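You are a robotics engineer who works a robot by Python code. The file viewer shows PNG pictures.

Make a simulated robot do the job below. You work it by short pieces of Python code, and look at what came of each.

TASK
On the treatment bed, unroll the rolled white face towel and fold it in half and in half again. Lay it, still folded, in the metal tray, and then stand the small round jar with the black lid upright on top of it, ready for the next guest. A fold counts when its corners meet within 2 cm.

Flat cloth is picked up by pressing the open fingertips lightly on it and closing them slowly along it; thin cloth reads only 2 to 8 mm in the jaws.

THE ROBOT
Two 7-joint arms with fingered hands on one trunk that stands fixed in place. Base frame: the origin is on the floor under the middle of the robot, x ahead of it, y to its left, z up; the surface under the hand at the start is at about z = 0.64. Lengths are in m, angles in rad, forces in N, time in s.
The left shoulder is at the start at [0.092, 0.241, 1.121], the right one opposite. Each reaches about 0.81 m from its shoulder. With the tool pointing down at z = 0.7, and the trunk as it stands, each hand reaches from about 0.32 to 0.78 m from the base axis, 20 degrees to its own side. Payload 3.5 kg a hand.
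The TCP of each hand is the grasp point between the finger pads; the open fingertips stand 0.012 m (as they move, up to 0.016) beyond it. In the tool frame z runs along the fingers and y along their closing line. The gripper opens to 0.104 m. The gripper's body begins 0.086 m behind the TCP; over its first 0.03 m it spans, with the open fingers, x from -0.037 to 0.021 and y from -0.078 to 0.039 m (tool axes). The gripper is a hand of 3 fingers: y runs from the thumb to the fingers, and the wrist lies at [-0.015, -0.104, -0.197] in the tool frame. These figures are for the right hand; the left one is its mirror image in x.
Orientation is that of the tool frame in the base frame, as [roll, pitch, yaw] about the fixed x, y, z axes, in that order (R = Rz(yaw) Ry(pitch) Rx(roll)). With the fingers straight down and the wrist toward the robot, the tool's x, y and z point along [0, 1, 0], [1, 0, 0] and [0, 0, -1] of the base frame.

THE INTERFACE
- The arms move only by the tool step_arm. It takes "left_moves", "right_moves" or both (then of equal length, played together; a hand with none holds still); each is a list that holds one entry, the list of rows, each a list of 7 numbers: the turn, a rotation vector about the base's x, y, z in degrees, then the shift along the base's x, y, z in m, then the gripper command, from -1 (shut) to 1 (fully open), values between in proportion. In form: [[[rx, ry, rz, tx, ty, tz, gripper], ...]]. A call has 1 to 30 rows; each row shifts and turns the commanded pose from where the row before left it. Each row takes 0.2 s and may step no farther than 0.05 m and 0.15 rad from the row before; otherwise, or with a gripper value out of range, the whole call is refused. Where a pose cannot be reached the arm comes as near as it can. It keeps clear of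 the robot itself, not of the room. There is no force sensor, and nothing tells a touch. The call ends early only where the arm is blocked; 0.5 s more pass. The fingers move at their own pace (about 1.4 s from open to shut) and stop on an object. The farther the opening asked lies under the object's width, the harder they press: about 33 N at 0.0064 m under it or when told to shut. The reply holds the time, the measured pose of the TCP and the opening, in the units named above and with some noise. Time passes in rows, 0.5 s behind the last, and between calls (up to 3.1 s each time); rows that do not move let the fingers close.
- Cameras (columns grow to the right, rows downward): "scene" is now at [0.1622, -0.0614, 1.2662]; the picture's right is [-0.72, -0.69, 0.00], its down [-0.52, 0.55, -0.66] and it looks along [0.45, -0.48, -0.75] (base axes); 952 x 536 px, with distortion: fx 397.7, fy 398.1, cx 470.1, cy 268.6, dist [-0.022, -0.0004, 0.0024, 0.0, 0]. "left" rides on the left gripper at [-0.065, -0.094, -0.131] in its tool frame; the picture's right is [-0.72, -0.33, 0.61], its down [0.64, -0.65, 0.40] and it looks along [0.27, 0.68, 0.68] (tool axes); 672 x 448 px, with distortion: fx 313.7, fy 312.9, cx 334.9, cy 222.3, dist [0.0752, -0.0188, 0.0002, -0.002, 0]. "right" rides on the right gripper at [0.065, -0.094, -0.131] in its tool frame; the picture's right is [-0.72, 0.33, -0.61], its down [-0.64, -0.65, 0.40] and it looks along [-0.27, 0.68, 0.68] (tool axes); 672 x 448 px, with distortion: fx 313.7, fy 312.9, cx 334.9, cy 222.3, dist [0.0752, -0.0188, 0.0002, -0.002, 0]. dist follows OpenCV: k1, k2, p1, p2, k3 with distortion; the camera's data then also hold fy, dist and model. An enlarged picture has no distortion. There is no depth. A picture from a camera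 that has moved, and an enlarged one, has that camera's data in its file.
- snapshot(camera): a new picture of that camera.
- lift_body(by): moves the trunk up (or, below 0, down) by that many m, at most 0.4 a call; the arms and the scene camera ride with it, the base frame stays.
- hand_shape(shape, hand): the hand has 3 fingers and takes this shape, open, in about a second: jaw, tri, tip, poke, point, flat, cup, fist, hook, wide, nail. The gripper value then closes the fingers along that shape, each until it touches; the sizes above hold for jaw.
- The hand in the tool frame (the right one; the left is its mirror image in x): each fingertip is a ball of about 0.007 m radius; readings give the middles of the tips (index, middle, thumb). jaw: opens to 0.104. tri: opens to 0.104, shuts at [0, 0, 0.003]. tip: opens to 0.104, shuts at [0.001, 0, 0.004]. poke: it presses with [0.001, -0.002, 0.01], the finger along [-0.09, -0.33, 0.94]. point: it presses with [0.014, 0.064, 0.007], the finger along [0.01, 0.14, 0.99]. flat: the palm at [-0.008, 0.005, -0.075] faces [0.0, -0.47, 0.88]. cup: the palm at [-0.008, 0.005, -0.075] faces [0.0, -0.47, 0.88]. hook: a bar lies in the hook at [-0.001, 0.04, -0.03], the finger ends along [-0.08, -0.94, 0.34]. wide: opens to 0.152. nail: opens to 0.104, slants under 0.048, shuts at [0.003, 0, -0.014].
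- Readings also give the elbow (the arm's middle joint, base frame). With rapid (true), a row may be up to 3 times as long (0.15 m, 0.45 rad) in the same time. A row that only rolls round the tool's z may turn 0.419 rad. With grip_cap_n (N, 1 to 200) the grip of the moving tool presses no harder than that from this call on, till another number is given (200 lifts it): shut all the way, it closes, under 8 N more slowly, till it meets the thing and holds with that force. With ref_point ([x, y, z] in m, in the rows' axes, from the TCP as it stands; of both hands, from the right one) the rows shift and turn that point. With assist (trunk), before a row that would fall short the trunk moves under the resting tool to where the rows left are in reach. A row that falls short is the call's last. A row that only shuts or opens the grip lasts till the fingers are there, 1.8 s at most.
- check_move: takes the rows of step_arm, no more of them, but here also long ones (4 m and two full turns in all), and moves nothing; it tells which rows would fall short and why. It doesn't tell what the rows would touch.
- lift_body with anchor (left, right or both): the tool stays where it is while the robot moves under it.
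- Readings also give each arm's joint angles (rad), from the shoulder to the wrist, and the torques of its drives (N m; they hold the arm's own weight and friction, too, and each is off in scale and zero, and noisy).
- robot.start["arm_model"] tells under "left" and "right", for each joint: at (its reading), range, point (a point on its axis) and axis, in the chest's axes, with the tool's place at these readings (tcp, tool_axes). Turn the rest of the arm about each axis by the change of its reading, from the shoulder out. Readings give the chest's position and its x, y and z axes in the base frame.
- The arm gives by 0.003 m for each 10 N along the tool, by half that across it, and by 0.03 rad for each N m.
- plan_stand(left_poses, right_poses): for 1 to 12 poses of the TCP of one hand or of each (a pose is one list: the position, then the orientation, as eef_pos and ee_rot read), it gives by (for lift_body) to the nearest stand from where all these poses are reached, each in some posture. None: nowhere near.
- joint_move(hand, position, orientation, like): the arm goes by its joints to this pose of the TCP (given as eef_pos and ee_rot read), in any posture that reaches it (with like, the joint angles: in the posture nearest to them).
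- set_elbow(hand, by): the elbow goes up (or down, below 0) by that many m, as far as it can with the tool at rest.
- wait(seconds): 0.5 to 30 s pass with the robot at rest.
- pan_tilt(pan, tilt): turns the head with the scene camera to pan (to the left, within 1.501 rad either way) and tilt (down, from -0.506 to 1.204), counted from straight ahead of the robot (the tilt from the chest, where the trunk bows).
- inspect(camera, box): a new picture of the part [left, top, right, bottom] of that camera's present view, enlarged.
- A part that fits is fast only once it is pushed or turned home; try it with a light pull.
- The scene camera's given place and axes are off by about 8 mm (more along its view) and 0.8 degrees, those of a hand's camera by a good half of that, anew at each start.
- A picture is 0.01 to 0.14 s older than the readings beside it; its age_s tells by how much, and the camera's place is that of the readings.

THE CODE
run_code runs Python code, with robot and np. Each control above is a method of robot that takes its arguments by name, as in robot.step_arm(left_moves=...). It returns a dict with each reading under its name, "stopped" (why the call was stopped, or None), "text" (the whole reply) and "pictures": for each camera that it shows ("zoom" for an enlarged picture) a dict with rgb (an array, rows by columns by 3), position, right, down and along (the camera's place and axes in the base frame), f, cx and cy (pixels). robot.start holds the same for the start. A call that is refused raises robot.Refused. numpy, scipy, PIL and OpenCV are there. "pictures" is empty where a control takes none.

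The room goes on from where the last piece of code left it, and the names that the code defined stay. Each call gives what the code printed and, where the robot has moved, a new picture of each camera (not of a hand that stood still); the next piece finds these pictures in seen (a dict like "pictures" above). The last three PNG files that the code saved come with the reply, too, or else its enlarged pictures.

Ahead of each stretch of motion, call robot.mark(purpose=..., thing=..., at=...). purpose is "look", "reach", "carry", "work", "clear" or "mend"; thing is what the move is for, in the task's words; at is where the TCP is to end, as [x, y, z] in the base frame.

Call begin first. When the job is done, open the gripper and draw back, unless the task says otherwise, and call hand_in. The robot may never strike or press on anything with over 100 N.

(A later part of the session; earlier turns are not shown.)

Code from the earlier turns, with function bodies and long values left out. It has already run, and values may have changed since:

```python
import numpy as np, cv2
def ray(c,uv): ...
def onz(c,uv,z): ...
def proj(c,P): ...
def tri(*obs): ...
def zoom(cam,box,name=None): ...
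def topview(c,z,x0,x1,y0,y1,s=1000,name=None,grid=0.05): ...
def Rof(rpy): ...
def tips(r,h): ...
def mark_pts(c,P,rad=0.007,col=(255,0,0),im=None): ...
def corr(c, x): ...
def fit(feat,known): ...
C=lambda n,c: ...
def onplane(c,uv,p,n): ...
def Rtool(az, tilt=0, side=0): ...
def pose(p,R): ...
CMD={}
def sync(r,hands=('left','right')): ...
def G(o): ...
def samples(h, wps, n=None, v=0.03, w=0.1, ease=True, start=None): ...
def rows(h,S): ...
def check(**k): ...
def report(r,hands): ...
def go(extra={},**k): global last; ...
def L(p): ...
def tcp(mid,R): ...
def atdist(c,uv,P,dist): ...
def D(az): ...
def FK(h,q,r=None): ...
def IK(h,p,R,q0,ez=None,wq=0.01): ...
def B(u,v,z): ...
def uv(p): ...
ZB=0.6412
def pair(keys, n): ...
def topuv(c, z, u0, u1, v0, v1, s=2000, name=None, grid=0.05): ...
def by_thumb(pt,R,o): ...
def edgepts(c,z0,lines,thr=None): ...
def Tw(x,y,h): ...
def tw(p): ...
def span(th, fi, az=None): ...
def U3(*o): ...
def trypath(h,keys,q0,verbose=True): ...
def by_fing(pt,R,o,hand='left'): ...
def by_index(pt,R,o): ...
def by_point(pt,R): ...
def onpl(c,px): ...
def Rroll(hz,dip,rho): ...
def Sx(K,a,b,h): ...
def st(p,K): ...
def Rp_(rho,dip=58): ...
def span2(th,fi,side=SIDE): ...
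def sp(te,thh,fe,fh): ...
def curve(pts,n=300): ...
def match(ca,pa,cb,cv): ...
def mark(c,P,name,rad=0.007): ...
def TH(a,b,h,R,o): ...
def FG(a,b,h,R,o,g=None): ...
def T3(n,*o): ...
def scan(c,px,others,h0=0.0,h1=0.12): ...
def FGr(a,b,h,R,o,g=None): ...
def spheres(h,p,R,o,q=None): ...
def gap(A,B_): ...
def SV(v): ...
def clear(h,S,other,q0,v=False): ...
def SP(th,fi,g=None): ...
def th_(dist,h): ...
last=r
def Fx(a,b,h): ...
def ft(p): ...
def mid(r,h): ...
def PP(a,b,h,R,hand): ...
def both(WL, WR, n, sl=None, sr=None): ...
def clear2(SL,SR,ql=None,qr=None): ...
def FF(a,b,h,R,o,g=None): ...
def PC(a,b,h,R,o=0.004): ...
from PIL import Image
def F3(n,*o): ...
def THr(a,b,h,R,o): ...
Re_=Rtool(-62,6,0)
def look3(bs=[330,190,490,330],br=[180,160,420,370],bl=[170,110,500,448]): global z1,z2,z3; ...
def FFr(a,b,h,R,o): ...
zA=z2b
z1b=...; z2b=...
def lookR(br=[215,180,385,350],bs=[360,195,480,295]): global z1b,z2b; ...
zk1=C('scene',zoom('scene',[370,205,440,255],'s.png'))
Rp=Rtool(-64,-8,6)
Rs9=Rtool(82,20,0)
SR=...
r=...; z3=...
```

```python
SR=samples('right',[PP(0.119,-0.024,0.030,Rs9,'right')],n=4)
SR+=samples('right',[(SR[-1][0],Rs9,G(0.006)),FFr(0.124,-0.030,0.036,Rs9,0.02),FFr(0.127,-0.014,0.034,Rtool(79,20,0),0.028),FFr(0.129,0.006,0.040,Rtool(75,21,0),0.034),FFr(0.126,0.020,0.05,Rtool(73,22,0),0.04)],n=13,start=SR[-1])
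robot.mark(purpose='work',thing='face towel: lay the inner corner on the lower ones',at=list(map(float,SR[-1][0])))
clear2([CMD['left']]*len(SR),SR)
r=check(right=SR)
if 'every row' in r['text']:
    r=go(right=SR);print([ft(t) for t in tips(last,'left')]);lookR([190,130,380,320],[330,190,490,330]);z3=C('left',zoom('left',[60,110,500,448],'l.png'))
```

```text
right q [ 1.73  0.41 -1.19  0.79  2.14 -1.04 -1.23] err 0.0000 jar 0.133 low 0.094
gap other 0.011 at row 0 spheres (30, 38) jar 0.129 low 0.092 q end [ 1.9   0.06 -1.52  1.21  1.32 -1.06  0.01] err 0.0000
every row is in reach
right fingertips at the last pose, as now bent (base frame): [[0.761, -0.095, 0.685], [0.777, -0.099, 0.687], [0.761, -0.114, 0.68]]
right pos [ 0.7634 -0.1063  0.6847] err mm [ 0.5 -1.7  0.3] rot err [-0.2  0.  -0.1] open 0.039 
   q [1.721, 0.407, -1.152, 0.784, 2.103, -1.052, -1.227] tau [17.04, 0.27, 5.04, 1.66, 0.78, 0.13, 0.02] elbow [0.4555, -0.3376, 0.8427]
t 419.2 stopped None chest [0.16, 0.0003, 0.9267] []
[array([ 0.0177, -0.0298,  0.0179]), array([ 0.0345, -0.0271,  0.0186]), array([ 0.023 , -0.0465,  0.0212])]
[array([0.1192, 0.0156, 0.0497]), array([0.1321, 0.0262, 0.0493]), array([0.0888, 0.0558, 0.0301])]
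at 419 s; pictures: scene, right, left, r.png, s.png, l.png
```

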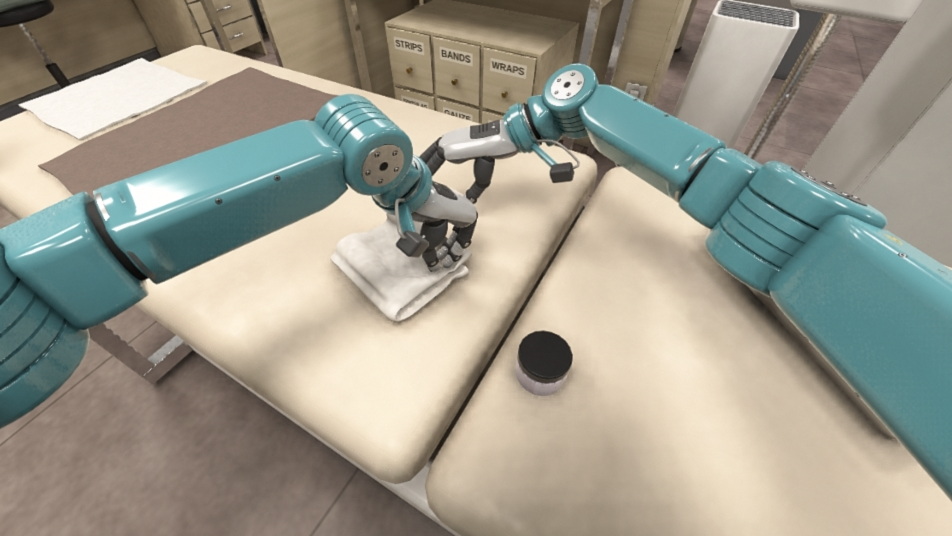

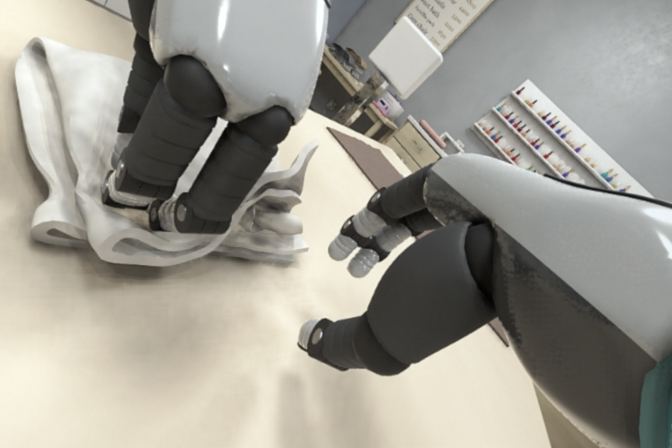

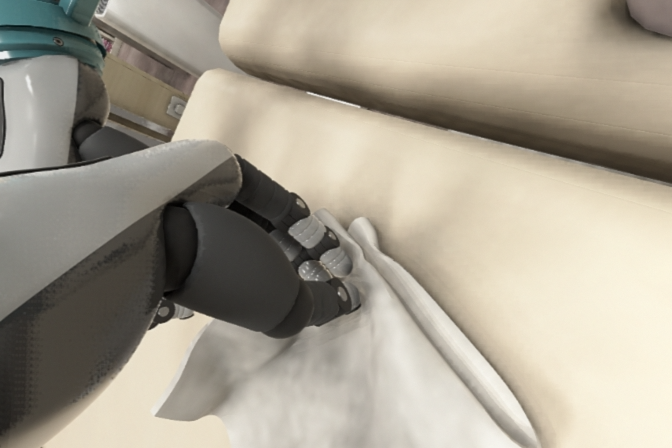

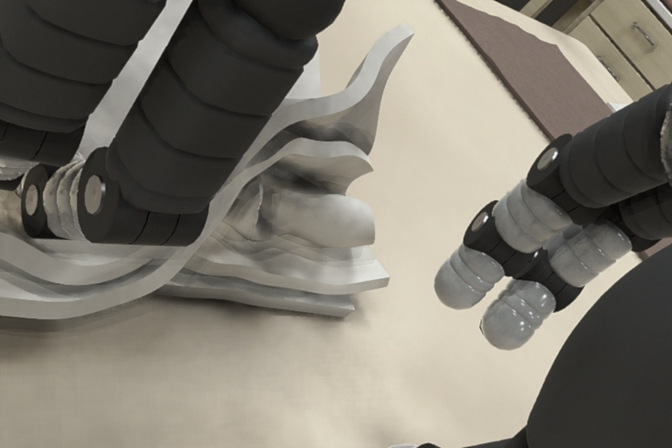

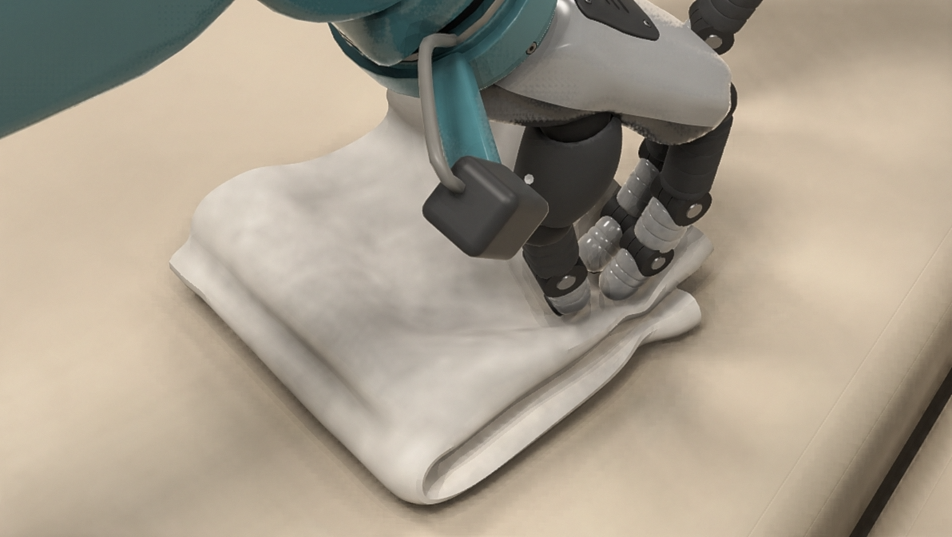

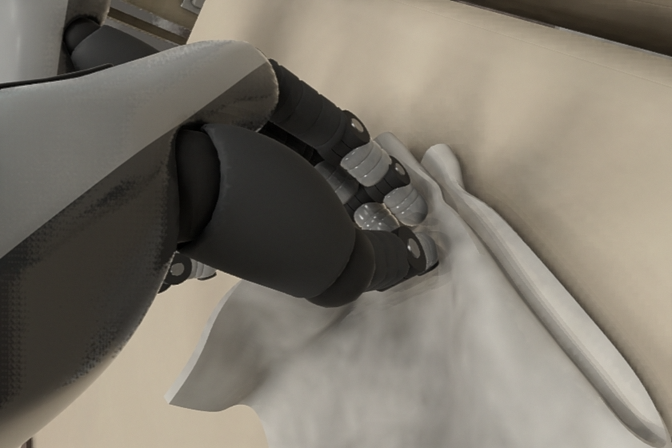

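```python
zk=C('right',zoom('right',[225,175,315,255],'r0.png'))
im=zk['rgb'].astype(float).mean(2);lo,hi=np.percentile(im,[8,97]);Image.fromarray(np.clip((im-lo)/(hi-lo)*255,0,255).astype(np.uint8)).resize((1344,896),Image.BICUBIC).save('r.png')
F3('K2',(z2b,(408,30)),(z3,(168,402)))
for nm,px in [('K4',(370,168)),('K3',(387,283)),('K1',(352,312)),('bulge',(373,228))]:
    print(nm,[ft(onz(z2b,px,ZB+h)) for h in (0.003,0.01,0.016,0.025,0.035,0.045)])
```

```text
K2 [ 0.1144 -0.0534  0.076 ] [0.0005, 0.0005]
K4 [array([ 0.1877, -0.084 ,  0.003 ]), array([ 0.1753, -0.0745,  0.01  ]), array([ 0.1647, -0.0663,  0.016 ]), array([ 0.1489, -0.0541,  0.025 ]), array([ 0.1312, -0.0405,  0.035 ]), array([ 0.1136, -0.0269,  0.045 ])]
K3 [array([ 0.1607, -0.0215,  0.003 ]), array([ 0.1497, -0.0154,  0.01  ]), array([ 0.1404, -0.0101,  0.016 ]), array([ 0.1264, -0.0022,  0.025 ]), array([0.1109, 0.0066, 0.035 ]), array([0.0953, 0.0154, 0.045 ])]
K1 [array([ 0.1349, -0.0075,  0.003 ]), array([ 0.1253, -0.0021,  0.01  ]), array([0.1173, 0.0025, 0.016 ]), array([0.105 , 0.0094, 0.025 ]), array([0.0914, 0.0171, 0.035 ]), array([0.0779, 0.0248, 0.045 ])]
bulge [array([ 0.1686, -0.048 ,  0.003 ]), array([ 0.1573, -0.0404,  0.01  ]), array([ 0.1476, -0.0339,  0.016 ]), array([ 0.133 , -0.0241,  0.025 ]), array([ 0.1169, -0.0134,  0.035 ]), array([ 0.1006, -0.0025,  0.045 ])]
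at 419 s; pictures: r0.png, r.png
```

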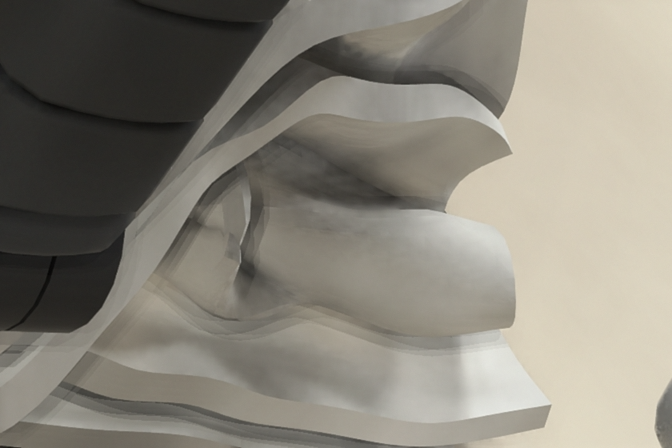

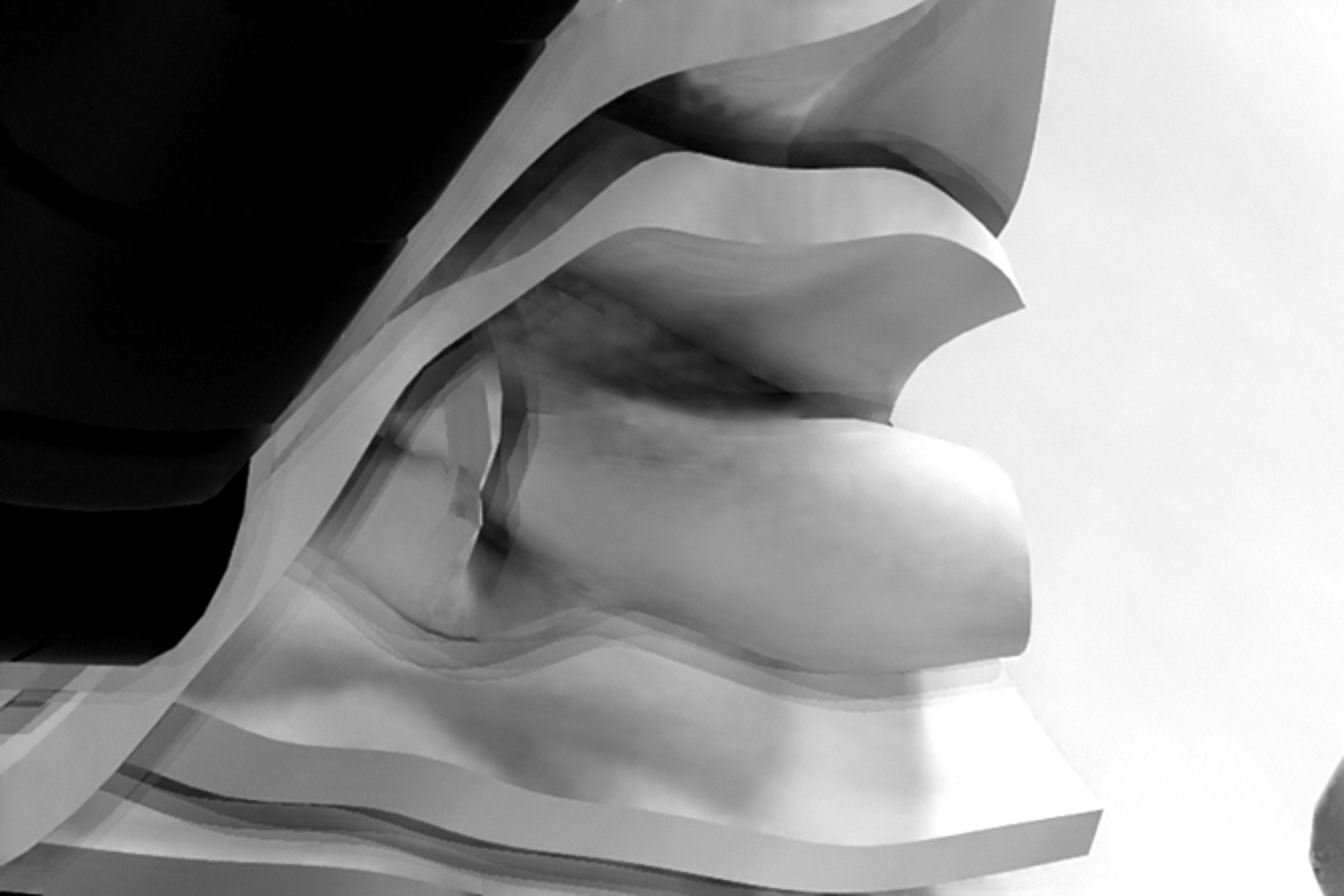

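```python
Rt=Rtool(88,14,0);Rt2=Rtool(80,10,0)
WR=[FFr(0.122,-0.005,0.085,Rtool(78,20,0),0.045),FFr(0.116,-0.048,0.098,Rtool(86,16,0),0.05),FFr(0.112,-0.072,0.082,Rt,0.05),FFr(0.114,-0.062,0.066,Rt,0.05),FFr(0.121,-0.034,0.056,Rtool(85,12,0),0.045),FFr(0.126,-0.020,0.040,Rt2,0.04),FFr(0.127,-0.018,0.029,Rt2,0.04)]
SR=samples('right',WR,n=20)
robot.mark(purpose='work',thing='face towel: smooth the top corner down',at=list(map(float,SR[-1][0])))
clear2([CMD['left']]*len(SR),SR)
r=check(right=SR)
```

```text
right q [ 1.82  0.24 -1.28  0.64  2.   -1.16 -1.19] err 0.0000 jar 0.150 low 0.102
gap other 0.006 at row 10 spheres (19, 26) jar 0.129 low 0.092 q end [ 1.9   0.06 -1.52  1.21  1.32 -1.06  0.01] err 0.0000
every row is in reach
right fingertips at the last pose, as now bent (base frame): [[0.749, -0.045, 0.67], [0.766, -0.048, 0.67], [0.746, -0.1, 0.661]]
at 419 s; pictures: scene
```

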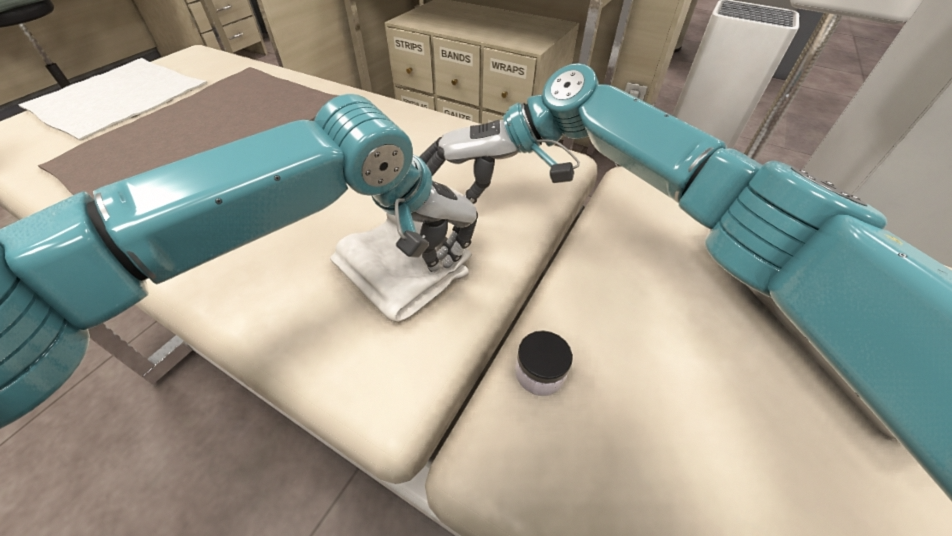

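```python
Rk=Rtool(-55,4,0);Rk2=Rtool(-55,-6,0)
WL=[FF(0.028,-0.034,0.042,Rp,0.014),FF(0.06,-0.072,0.062,Rtool(-60,0,2),0.016),FF(0.106,-0.082,0.066,Rk,0.016),FF(0.113,-0.060,0.064,Rk,0.016),FF(0.120,-0.034,0.054,Rtool(-55,-2,0),0.016),FF(0.124,-0.021,0.040,Rk2,0.016),FF(0.125,-0.019,0.030,Rk2,0.016)]
SL=samples('left',WL,n=22)
Rv=Rtool(73,24,0)
SR=samples('right',[FFr(0.126,0.056,0.050,Rv,0.04)],n=8);SR+=[SR[-1]]*(len(SL)-len(SR))
robot.mark(purpose='work',thing='face towel: smooth the top corner down',at=list(map(float,SL[-1][0])))
clear2(SL,SR)
r=check(left=SL,right=SR)
if 'every row' in r['text']:
    r=go(left=SL,right=SR);print([ft(t) for t in tips(last,'left')]);lookR([170,110,340,270],[330,170,490,330]);z3=C('left',zoom('left',[200,150,560,448],'l.png'))
```

```text
right q [ 1.76  0.33 -1.1   0.49  2.16 -1.19 -1.42] err 0.0000 jar 0.158 low 0.100
gap other 0.014 at row 21 spheres (8, 5) jar 0.131 low 0.095 q end [ 1.91 -0.08 -1.38  0.59  1.51 -1.07 -0.35] err 0.0000
every row is in reach
left fingertips at the last pose, as now bent (base frame): [[0.744, -0.047, 0.673], [0.759, -0.038, 0.672], [0.739, -0.029, 0.675]]
right fingertips at the last pose, as now bent (base frame): [[0.782, -0.111, 0.691], [0.798, -0.116, 0.691], [0.773, -0.161, 0.67]]
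left pos [ 0.745  -0.0374  0.6764] err mm [-2.5 -0.3 -2. ] rot err [-0.1 -0.1 -0.6] open 0.0166 
   q [1.904, -0.059, -1.368, 0.637, 1.494, -1.073, -0.326] tau [15.24, -0.37, 4.85, 0.93, 0.33, 0.57, -0.32] elbow [0.4761, 0.1924, 0.884]
right pos [ 0.7794 -0.1388  0.6837] err mm [ 0.3 -2.2  0.2] rot err [0.1 0.2 0.1] open 0.039 
   q [1.756, 0.325, -1.079, 0.475, 2.15, -1.201, -1.424] tau [16.99, -0.07, 3.61, 2.24, 0.76, 0.09, 0.06] elbow [0.4616, -0.3121, 0.8502]
t 424.1 stopped None chest [0.1602, 0.0003, 0.9266] []
[array([ 0.1166, -0.0162,  0.0298]), array([ 0.1335, -0.0191,  0.0296]), array([ 0.1181, -0.0481,  0.0339])]
[array([0.1187, 0.0519, 0.0497]), array([0.1317, 0.0626, 0.0493]), array([0.0889, 0.0916, 0.0281])]
at 424 s; pictures: scene, right, left, r.png, s.png, l.png
```

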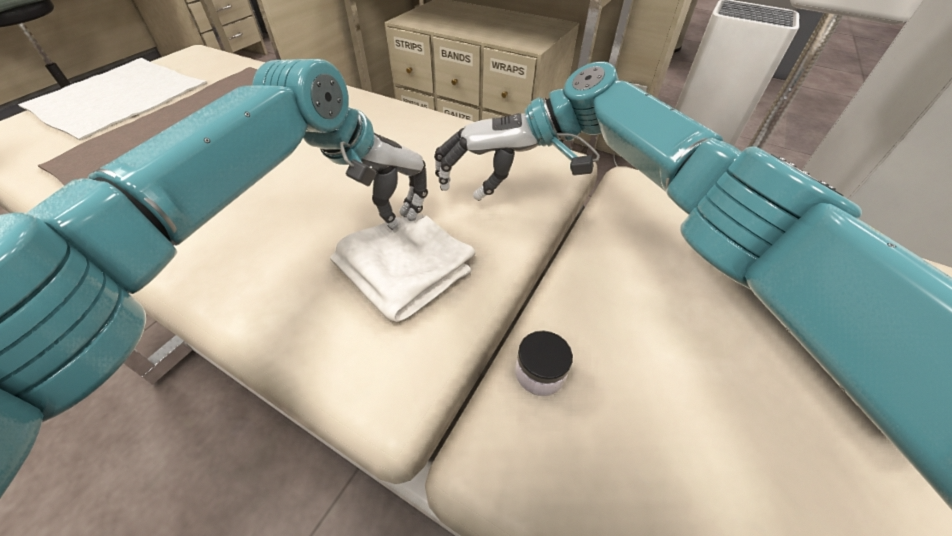

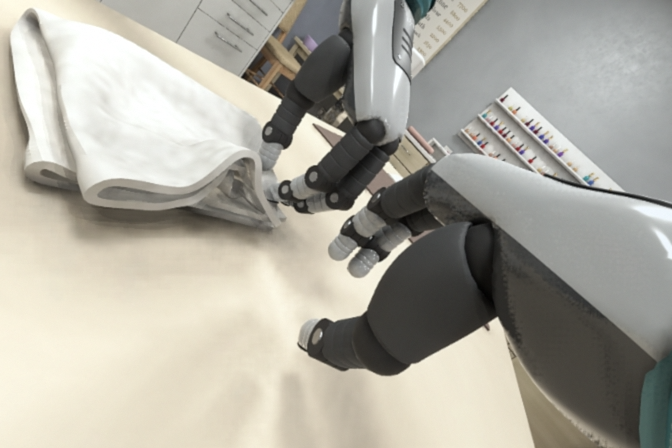

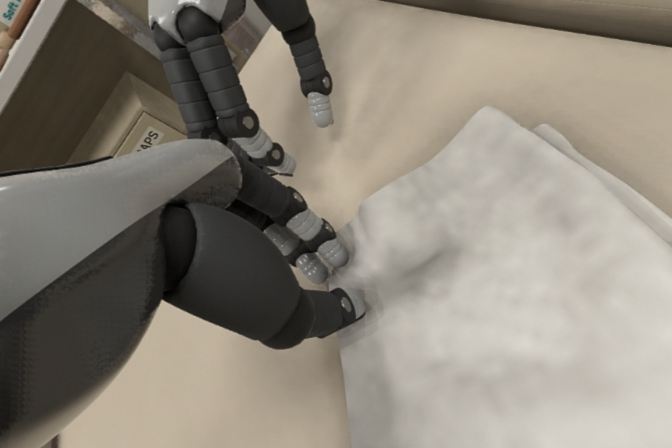

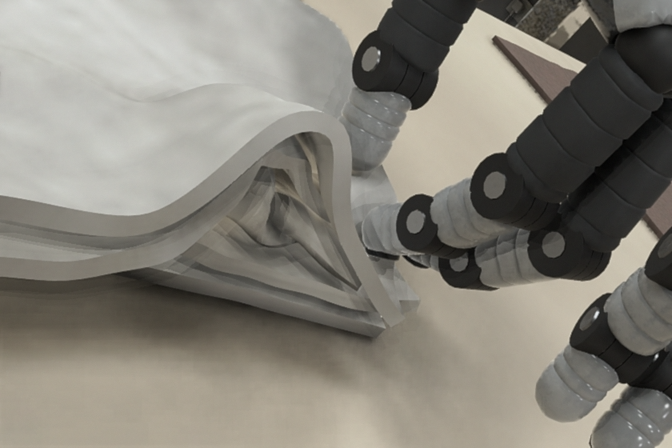

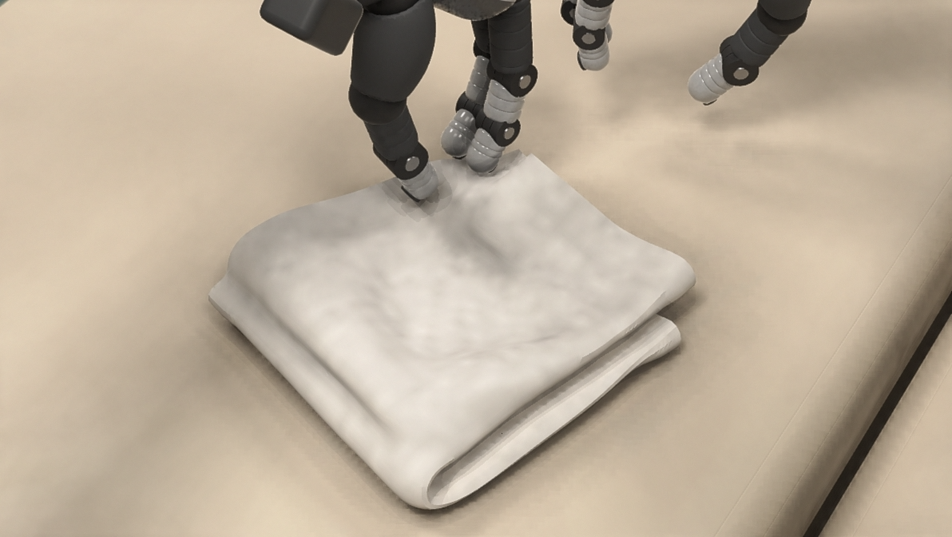

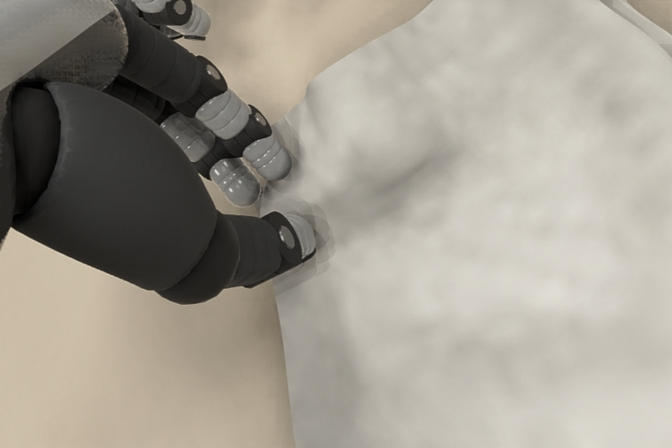

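```python
zr=C('right',robot.snapshot(camera='right')['pictures']['right']);zl=C('left',robot.snapshot(camera='left')['pictures']['left'])
zk=C('right',zoom('right',[215,135,315,245],'r.png'))
zu=C('right',zoom('right',[0,120,170,240],'r2.png'))
zk1=C('scene',zoom('scene',[380,195,460,255],'s.png'))
F3('Uflap',(z1b,(690,275)),(zr,(90,195)),(zl,(488,110)))
F3('Ulow',(z1b,(676,335)),(zr,(28,172)),(zl,(545,127)))
F3('closed',(z1b,(432,503)),(zr,(20,15)))
print('crease open',ft(onz(z1b,(211,298),ZB+0.006)),[ft(onz(z1b,px,ZB+0.008)) for px in [(290,385),(360,455)]])
```

```text
Uflap [0.0089 0.0121 0.0179] [0.0017, 0.0015, 0.0002]
Ulow [-0.0054 -0.0082  0.0059] [0.0025, 0.0018, 0.0012]
closed [-0.0082 -0.1328  0.0109] [0.0003, 0.0003]
crease open [ 0.145  -0.1423  0.006 ] [array([ 0.0789, -0.1424,  0.008 ]), array([ 0.0306, -0.1401,  0.008 ])]
at 424 s; pictures: r.png, r2.png, s.png
```

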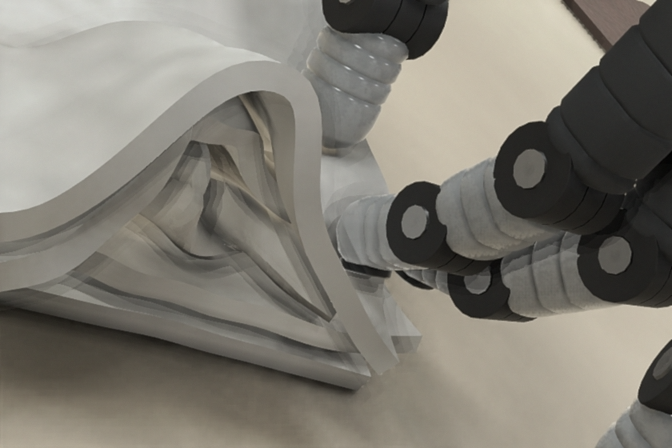

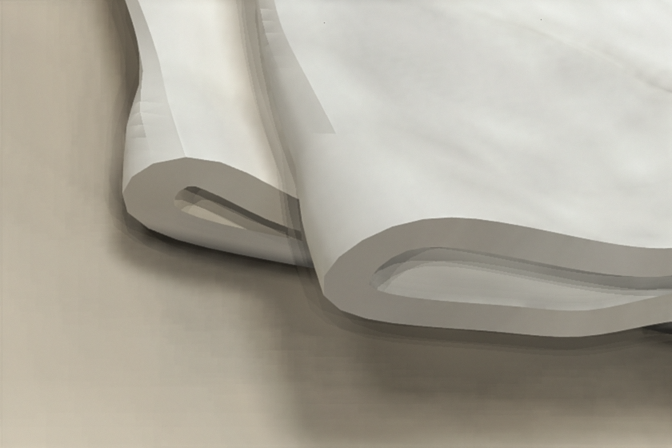

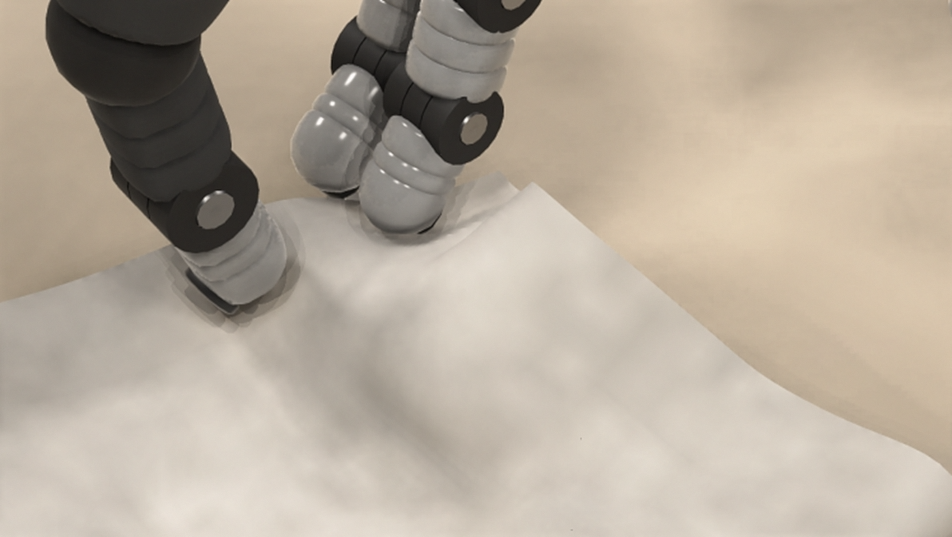

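```python
F3('K2',(zk,(385,370)),(zk1,(502,173)))
F3('K3?',(zk,(420,340)),(zk1,(502,173)))
F3('arch',(zk,(270,68)),(zk1,(532,186)))
for nm,px in [('K4',(330,318)),('K3',(420,342)),('K1',(362,382)),('K2',(385,370))]:
    print(nm,[ft(onz(zk,px,ZB+h)) for h in (0.003,0.008,0.013,0.018,0.025)])
cv_=curve([(0,215),(80,200),(170,110),(250,62),(300,75),(322,130),(325,230),(365,310),(397,365)])
for px in [(540,190),(600,240),(680,310),(760,372),(860,425)]:
    a=scan(zk1,px,[(zk,cv_)],0.0,0.08);print(px,ft(a[0]),a[1])
```

```text
K2 [0.1203 0.0058 0.0183] [0.0014, 0.0014]
K3? [0.1196 0.0047 0.024 ] [0.0022, 0.0022]
arch [ 0.0778 -0.0157  0.0538] [0.0029, 0.0029]
K4 [array([ 0.1312, -0.0223,  0.003 ]), array([ 0.1241, -0.0162,  0.008 ]), array([ 0.1171, -0.0099,  0.013 ]), array([ 0.11  , -0.0038,  0.018 ]), array([0.1001, 0.0049, 0.025 ])]
K3 [array([ 0.1574, -0.0223,  0.003 ]), array([ 0.1493, -0.016 ,  0.008 ]), array([ 0.1412, -0.0098,  0.013 ]), array([ 0.1331, -0.0037,  0.018 ]), array([0.1217, 0.005 , 0.025 ])]
K1 [array([ 0.1318, -0.0057,  0.003 ]), array([ 0.1246, -0.0002,  0.008 ]), array([0.1176, 0.0053, 0.013 ]), array([0.1105, 0.0109, 0.018 ]), array([0.1006, 0.0186, 0.025 ])]
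K2 [array([ 0.1406, -0.0107,  0.003 ]), array([ 0.1332, -0.005 ,  0.008 ]), array([0.1258, 0.0007, 0.013 ]), array([0.1183, 0.0065, 0.018 ]), array([0.108 , 0.0145, 0.025 ])]
(540, 190) [0.1035 0.0019 0.0295] 0.0
(600, 240) [ 0.0677 -0.0115  0.0505] 0.0002
(680, 310) [ 0.0574 -0.0046  0.0385] 0.0002
(760, 372) [0.0467 0.0026 0.028 ] 0.0003
(860, 425) [0.0305 0.0096 0.0235] 0.0121
at 424 s; pictures: none, as the robot has not moved
```

```python
WL=[FF(0.128,-0.018,0.048,Rk2,0.016),FF(0.122,-0.024,0.085,Rtool(-56,-2,0),0.022),FF(0.06,-0.085,0.075,Rtool(-60,4,0),0.035),FF(0.026,-0.092,0.045,Re_,0.04)]
SL=samples('left',WL,n=14)
robot.mark(purpose='reach',thing='face towel: closed side of the flap',at=list(map(float,SL[-1][0])))
clear2(SL,[CMD['right']]*len(SL))
r=check(left=SL)
if 'every row' in r['text']:
    r=go(left=SL);print([ft(t) for t in tips(last,'left')]);lookR([190,110,330,250],[330,180,490,330]);z3=C('left',zoom('left',[60,110,500,448],'l.png'))
```

```text
right q [ 1.75  0.33 -1.08  0.5   2.15 -1.19 -1.41] err 0.0000 jar 0.160 low 0.100
gap other 0.012 at row 1 spheres (7, 5) jar 0.146 low 0.112 q end [ 1.78  0.5  -1.38  1.73  1.26 -0.92  0.14] err 0.0000
every row is in reach
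left fingertips at the last pose, as now bent (base frame): [[0.62, -0.02, 0.685], [0.635, -0.012, 0.685], [0.611, 0.01, 0.683]]
left pos [ 0.6167 -0.0033  0.6876] err mm [-4.8  0.5 -1.5] rot err [ 0.4  0.2 -0.4] open 0.0396 
   q [1.868, 0.515, -1.499, 1.738, 1.314, -0.848, 0.171] tau [12.56, 1.03, 7.69, 0.81, 0.08, 0.68, -0.24] elbow [0.4521, 0.363, 0.8736]
t 427.3 stopped None chest [0.1601, 0.0003, 0.9268] []
[array([ 0.0155, -0.0924,  0.0451]), array([ 0.0319, -0.0928,  0.0457]), array([ 0.0202, -0.147 ,  0.041 ])]
[array([0.1187, 0.0519, 0.0497]), array([0.1317, 0.0626, 0.0493]), array([0.0889, 0.0916, 0.0281])]
at 427 s; pictures: scene, left, r.png, s.png, l.png
```

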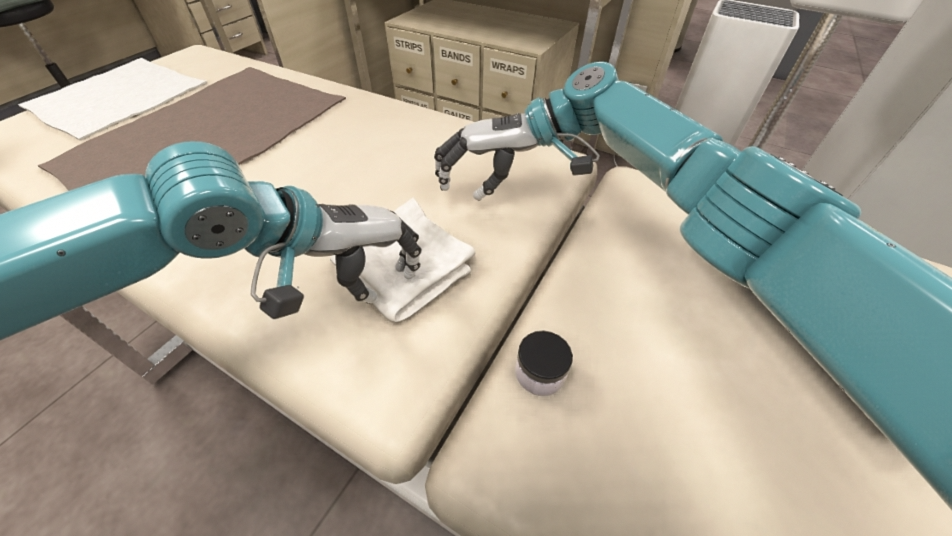

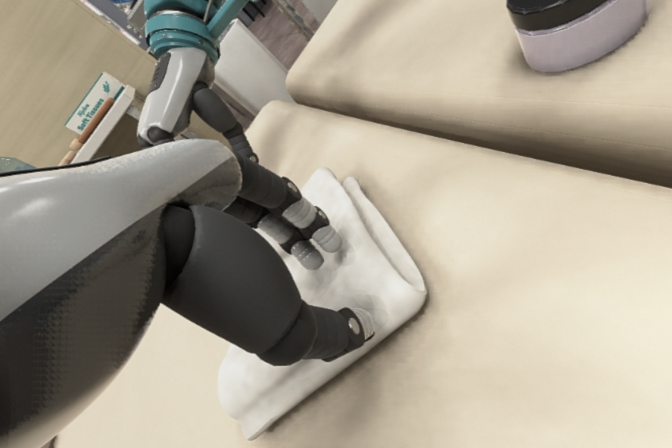

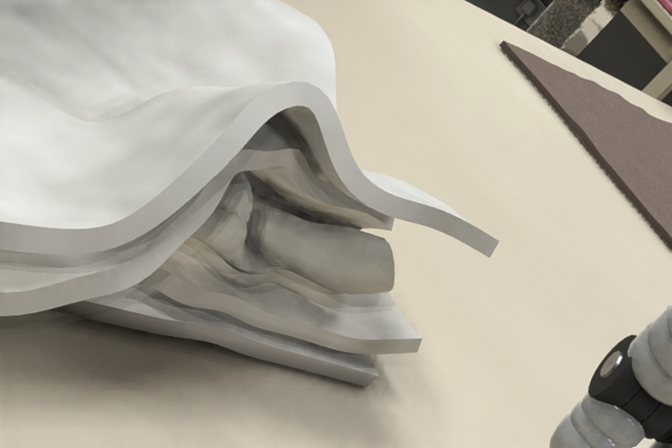

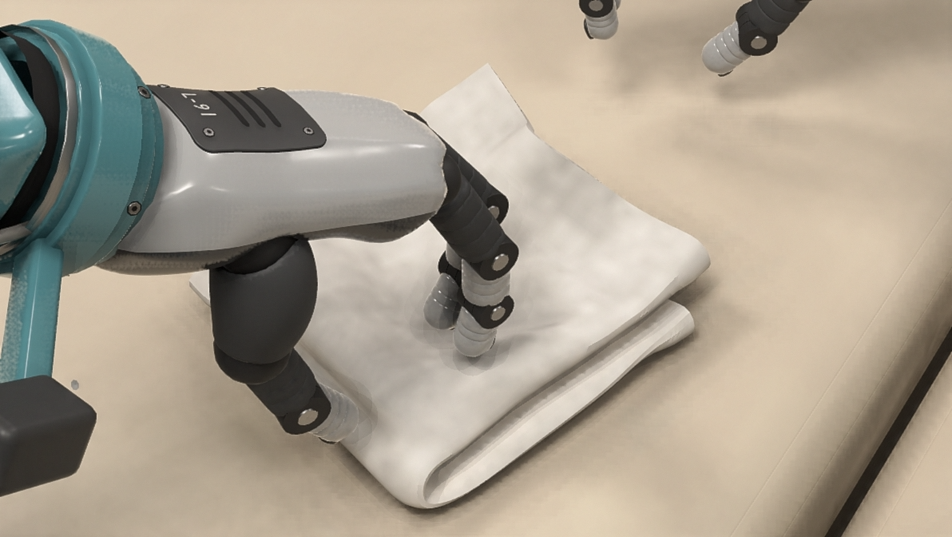

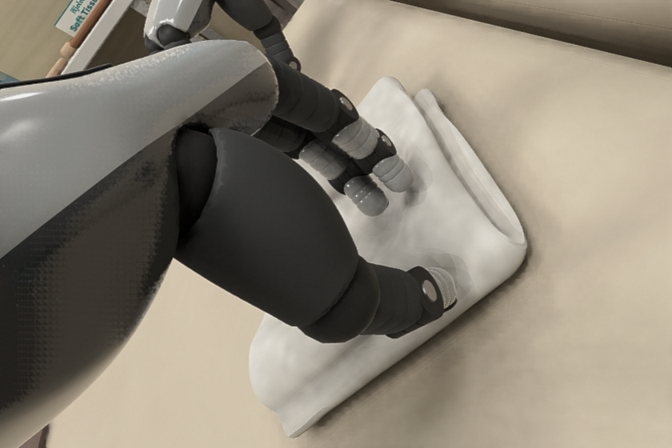

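```python
F3('K2',(z2b,(494,246)),(z1b,(488,66)))
for nm,px in [('K4',(392,223)),('bulge',(393,268)),('K3',(419,345)),('K1',(372,379))]:
    print(nm,[ft(onz(z2b,px,ZB+h)) for h in (0.003,0.01,0.015,0.02,0.025,0.03,0.035)])
zu=C('right',zoom('right',[0,120,170,240],'r2.png'))
F3('Uflap',(z1b,(706,262)),(zu,(330,290)),(z3,(388,80)))
F3('Ulow',(z1b,(690,322)),(zu,(130,200)),(z3,(423,92)))
```

```text
K2 [ 0.1267 -0.0038  0.0525] [0.0002, 0.0002]
K4 [array([ 0.1786, -0.0809,  0.003 ]), array([ 0.1661, -0.069 ,  0.01  ]), array([ 0.1571, -0.0603,  0.015 ]), array([ 0.1481, -0.0518,  0.02  ]), array([ 0.1392, -0.0433,  0.025 ]), array([ 0.1302, -0.0347,  0.03  ]), array([ 0.1212, -0.0262,  0.035 ])]
bulge [array([ 0.1662, -0.0565,  0.003 ]), array([ 0.1544, -0.0459,  0.01  ]), array([ 0.1459, -0.0383,  0.015 ]), array([ 0.1374, -0.0307,  0.02  ]), array([ 0.1289, -0.0232,  0.025 ]), array([ 0.1205, -0.0156,  0.03  ]), array([ 0.112, -0.008,  0.035])]
K3 [array([ 0.1594, -0.024 ,  0.003 ]), array([ 0.148 , -0.0153,  0.01  ]), array([ 0.1398, -0.0091,  0.015 ]), array([ 0.1316, -0.0028,  0.02  ]), array([0.1234, 0.0035, 0.025 ]), array([0.1152, 0.0098, 0.03  ]), array([0.107, 0.016, 0.035])]
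K1 [array([ 0.1324, -0.0062,  0.003 ]), array([0.1225, 0.0016, 0.01  ]), array([0.1153, 0.0071, 0.015 ]), array([0.1083, 0.0126, 0.02  ]), array([0.1012, 0.0182, 0.025 ]), array([0.094 , 0.0237, 0.03  ]), array([0.087 , 0.0292, 0.035 ])]
Uflap [0.009  0.0131 0.0181] [0.0015, 0.0032, 0.0037]
Ulow [-0.0042 -0.0067  0.0069] [0.0012, 0.0035, 0.0029]
at 427 s; pictures: r2.png
```

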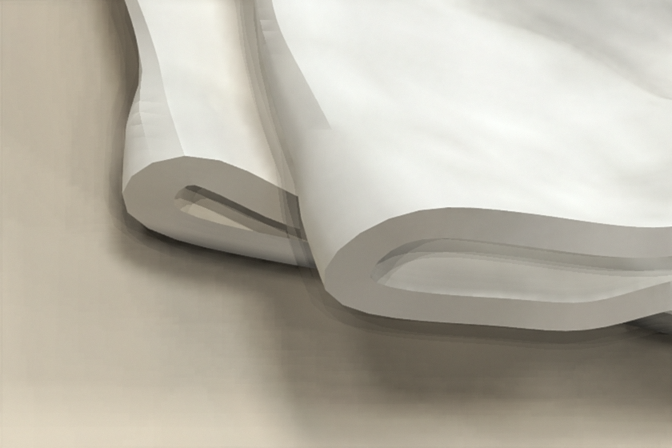

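```python
Ra=Rtool(-64,0,0);Rg=Rtool(84,33,0)
WL=[FF(0.030,-0.06,0.052,Rtool(-63,3,0),0.025),FF(0.034,-0.022,0.042,Ra,0.012),FF(0.034,-0.017,0.028,Ra,0.011),FF(0.034,-0.017,0.012,Ra,0.011)]
WR=[THr(0.092,0.06,0.026,Rtool(77,29,0),0.058),THr(0.096,0.03,0.024,Rtool(81,33,0),0.068),THr(0.099,0.006,0.023,Rg,0.068),THr(0.102,-0.007,0.023,Rg,0.06)]
SL,SR=both(WL,WR,14)
clear2(SL,SR)
print([ft(p+R@np.array([-0.0025,(g+1)*0.026+0.007,0.004])) for p,R,g in SR[::2]+[SR[-1]]])
r=check(left=SL,right=SR)
```

```text
right q [ 1.67  0.23 -1.03  0.58  2.22 -1.2  -1.49] err 0.0000 jar 0.119 low 0.080
gap other 0.010 at row 11 spheres (30, 31) jar 0.140 low 0.091 q end [ 1.86  0.12 -1.51  1.19  1.44 -0.9  -0.07] err 0.0000
[array([0.1268, 0.0514, 0.0504]), array([0.1311, 0.0284, 0.0555]), array([ 0.1355, -0.0002,  0.062 ]), array([ 0.138 , -0.026 ,  0.0673]), array([ 0.1382, -0.046 ,  0.0667]), array([ 0.1379, -0.0563,  0.0648]), array([ 0.1376, -0.0593,  0.0624]), array([ 0.1375, -0.0594,  0.062 ])]
every row is in reach
left fingertips at the last pose, as now bent (base frame): [[0.673, -0.107, 0.653], [0.688, -0.099, 0.653], [0.655, -0.056, 0.654]]
right fingertips at the last pose, as now bent (base frame): [[0.74, -0.014, 0.698], [0.757, -0.015, 0.698], [0.741, -0.061, 0.669]]
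at 427 s; pictures: scene
```

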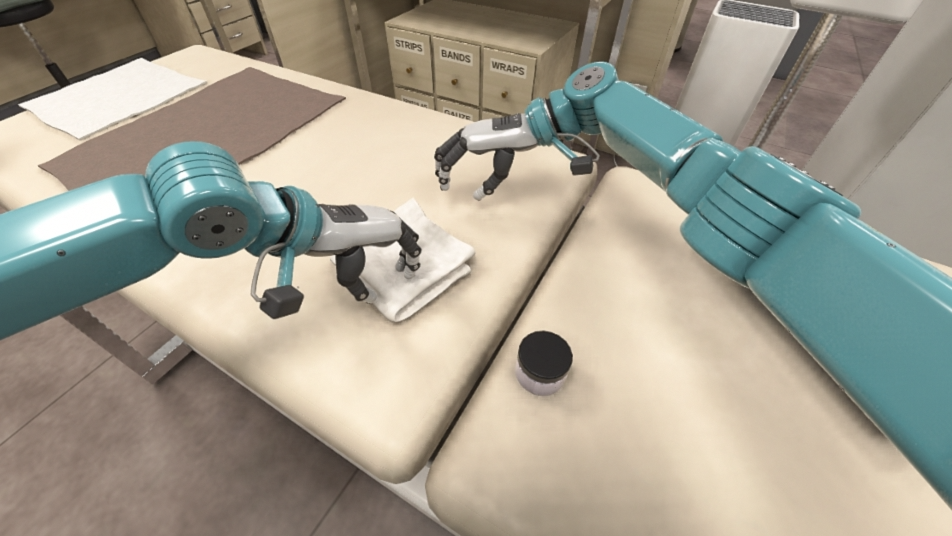

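```python
WR=[THr(0.092,0.06,0.026,Rtool(77,29,0),0.058),THr(0.096,0.03,0.024,Rtool(81,34,0),0.068),THr(0.099,0.006,0.023,Rtool(86,34,0),0.066),THr(0.102,-0.008,0.0225,Rtool(86,34,0),0.046)]
SR=samples('right',WR,n=12)
robot.mark(purpose='reach',thing='face towel: snagged open corner',at=list(map(float,SR[-1][0])))
clear2([CMD['left']]*len(SR),SR)
r=check(right=SR)
if 'every row' in r['text']:
    r=go(right=SR);lookR([200,190,400,370],[340,170,490,290])
```

```text
right q [ 1.69  0.18 -1.01  0.44  2.24 -1.29 -1.58] err 0.0000 jar 0.116 low 0.073
gap other 0.058 at row 11 spheres (15, 7) jar 0.146 low 0.122 q end [ 1.87  0.51 -1.5   1.73  1.31 -0.84  0.17] err 0.0000
every row is in reach
right fingertips at the last pose, as now bent (base frame): [[0.737, -0.019, 0.695], [0.754, -0.021, 0.695], [0.74, -0.066, 0.665]]
right pos [ 0.7397 -0.0446  0.6837] err mm [-0.6 -1.8  1.2] rot err [ 0.1 -0.1 -0.2] open 0.0494 
   q [1.686, 0.176, -0.965, 0.438, 2.199, -1.293, -1.58] tau [16.84, 0.19, 3.34, 2.77, 0.88, -0.04, 0.06] elbow [0.4664, -0.2691, 0.8306]
t 430.2 stopped None chest [0.1601, 0.0003, 0.9268] []
[array([ 0.1215, -0.0551,  0.0571]), array([ 0.1363, -0.0461,  0.0571]), array([ 0.0987, -0.0053,  0.0206])]
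at 430 s; pictures: scene, right, r.png, s.png
```

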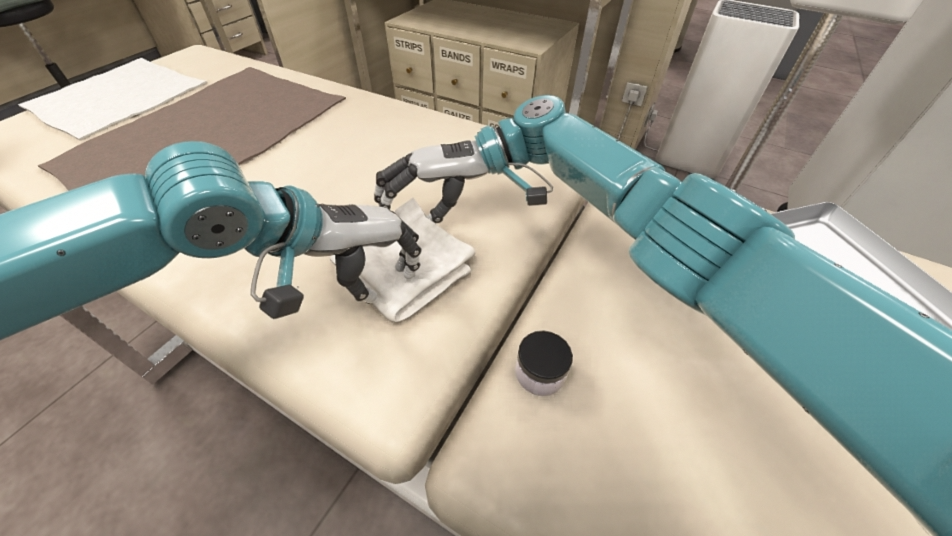

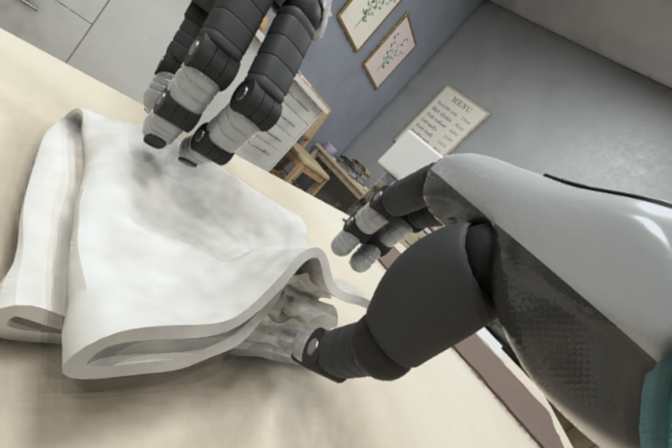

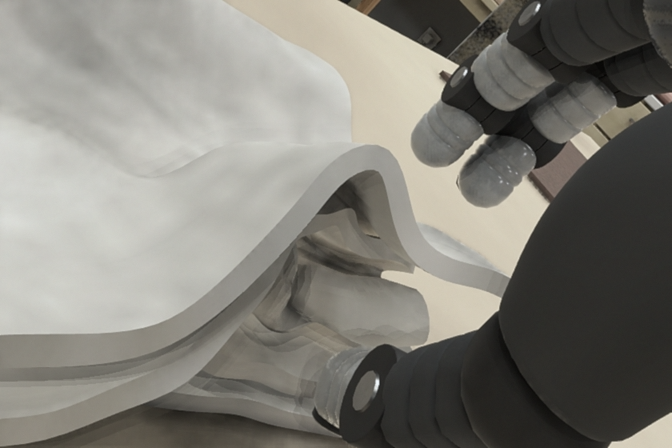

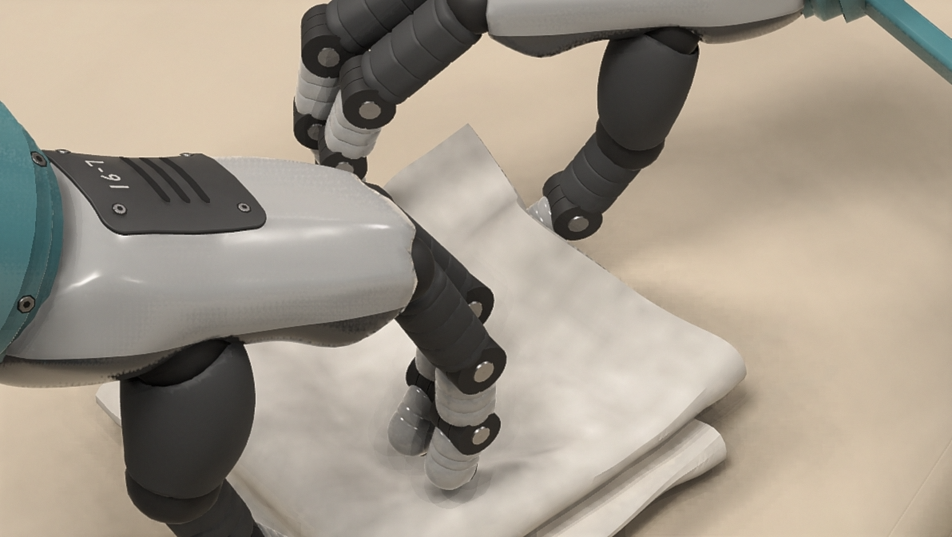

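```python
for nm,P in [('K4',[(0.1392,-0.0433,0.025),(0.1302,-0.0347,0.03),(0.1212,-0.0262,0.035),(0.1122,-0.0177,0.04)]),('bulge',[(0.1374,-0.0307,0.02),(0.1289,-0.0232,0.025),(0.1205,-0.0156,0.03)])]:
    print(nm,np.round(proj(z2b,np.array([Fx(*p) for p in P]))).tolist())
Rg=Rtool(86,34,0);Ra=Rtool(-64,3,2)
WR=[THr(0.104,-0.016,0.0225,Rg,0.034),THr(0.106,-0.023,0.022,Rg,0.020),(PP(0.111,-0.031,0.027,Rg,'right')[0],Rg,G(0.010))]
SR=samples('right',WR,n=8);SR+=[(SR[-1][0],Rg,-1.0)]*8
WL=[FF(0.027,-0.06,0.052,Rtool(-63,4,1),0.025),FF(0.028,-0.024,0.042,Ra,0.012),FF(0.028,-0.018,0.028,Ra,0.011),FF(0.028,-0.018,0.0105,Ra,0.011)]
SL=samples('left',WL,n=16)
clear2(SL,SR)
r=check(left=SL,right=SR)
```

```text
K4 [[406.0, 266.0], [413.0, 271.0], [420.0, 276.0], [429.0, 282.0]]
bulge [[409.0, 316.0], [415.0, 321.0], [423.0, 327.0]]
right q [ 1.66  0.18 -0.97  0.46  2.2  -1.29 -1.59] err 0.0000 jar 0.109 low 0.062
gap other 0.012 at row 12 spheres (19, 31) jar 0.130 low 0.089 q end [ 1.85  0.17 -1.53  1.3   1.35 -0.83  0.02] err 0.0000
every row is in reach
left fingertips at the last pose, as now bent (base frame): [[0.667, -0.109, 0.652], [0.683, -0.101, 0.653], [0.649, -0.057, 0.651]]
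right fingertips at the last pose, as now bent (base frame): [[0.734, -0.018, 0.685], [0.751, -0.019, 0.685], [0.736, -0.072, 0.65]]
at 430 s; pictures: scene
```

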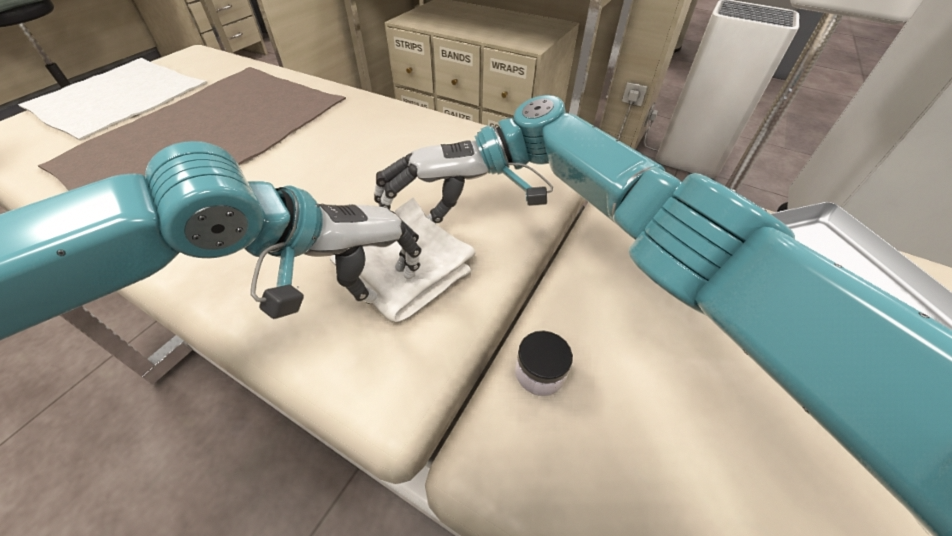

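```python
robot.mark(purpose='mend',thing='face towel: pull the snag out of the inner corner',at=list(map(float,SR[-1][0])))
r=go(left=SL,right=SR,extra=dict(grip_cap_n=10));print([ft(t) for t in tips(last,'left')],last['right_fingertips']);lookR([200,190,400,370],[330,190,490,330])
```

```text
left pos [ 0.6616 -0.0819  0.6593] err mm [-2.  -0.2  2.6] rot err [-0.3  0.2 -0.2] open 0.0125 
   q [1.847, 0.175, -1.52, 1.304, 1.353, -0.84, 0.014] tau [10.31, 0.46, 3.78, 0.49, 0.2, -0.46, -0.33] elbow [0.4781, 0.2653, 0.8637]
right pos [ 0.7372 -0.0455  0.6715] err mm [ 0.2 -1.4  0.4] rot err [ 0.1 -0.1 -0.2] open 0.0081 
   q [1.679, 0.183, -1.047, 0.429, 2.286, -1.278, -1.618] tau [16.79, -0.71, 3.3, 2.44, 0.85, -0.01, 0.04] elbow [0.4644, -0.2708, 0.8289]
t 434.0 stopped None chest [0.1591, 0.0003, 0.9273] []
[array([ 0.0187, -0.0204,  0.0159]), array([ 0.0374, -0.0196,  0.016 ]), array([ 0.0249, -0.0356,  0.0177])] [[0.0055, 0.0107, 0.004], [-0.0108, 0.0092, 0.0043], [0.0008, -0.0124, 0.0032]]
[array([ 0.1105, -0.0404,  0.033 ]), array([ 0.1239, -0.0311,  0.0319]), array([ 0.1046, -0.0211,  0.0207])]
at 434 s; pictures: scene, right, left, r.png, s.png
```

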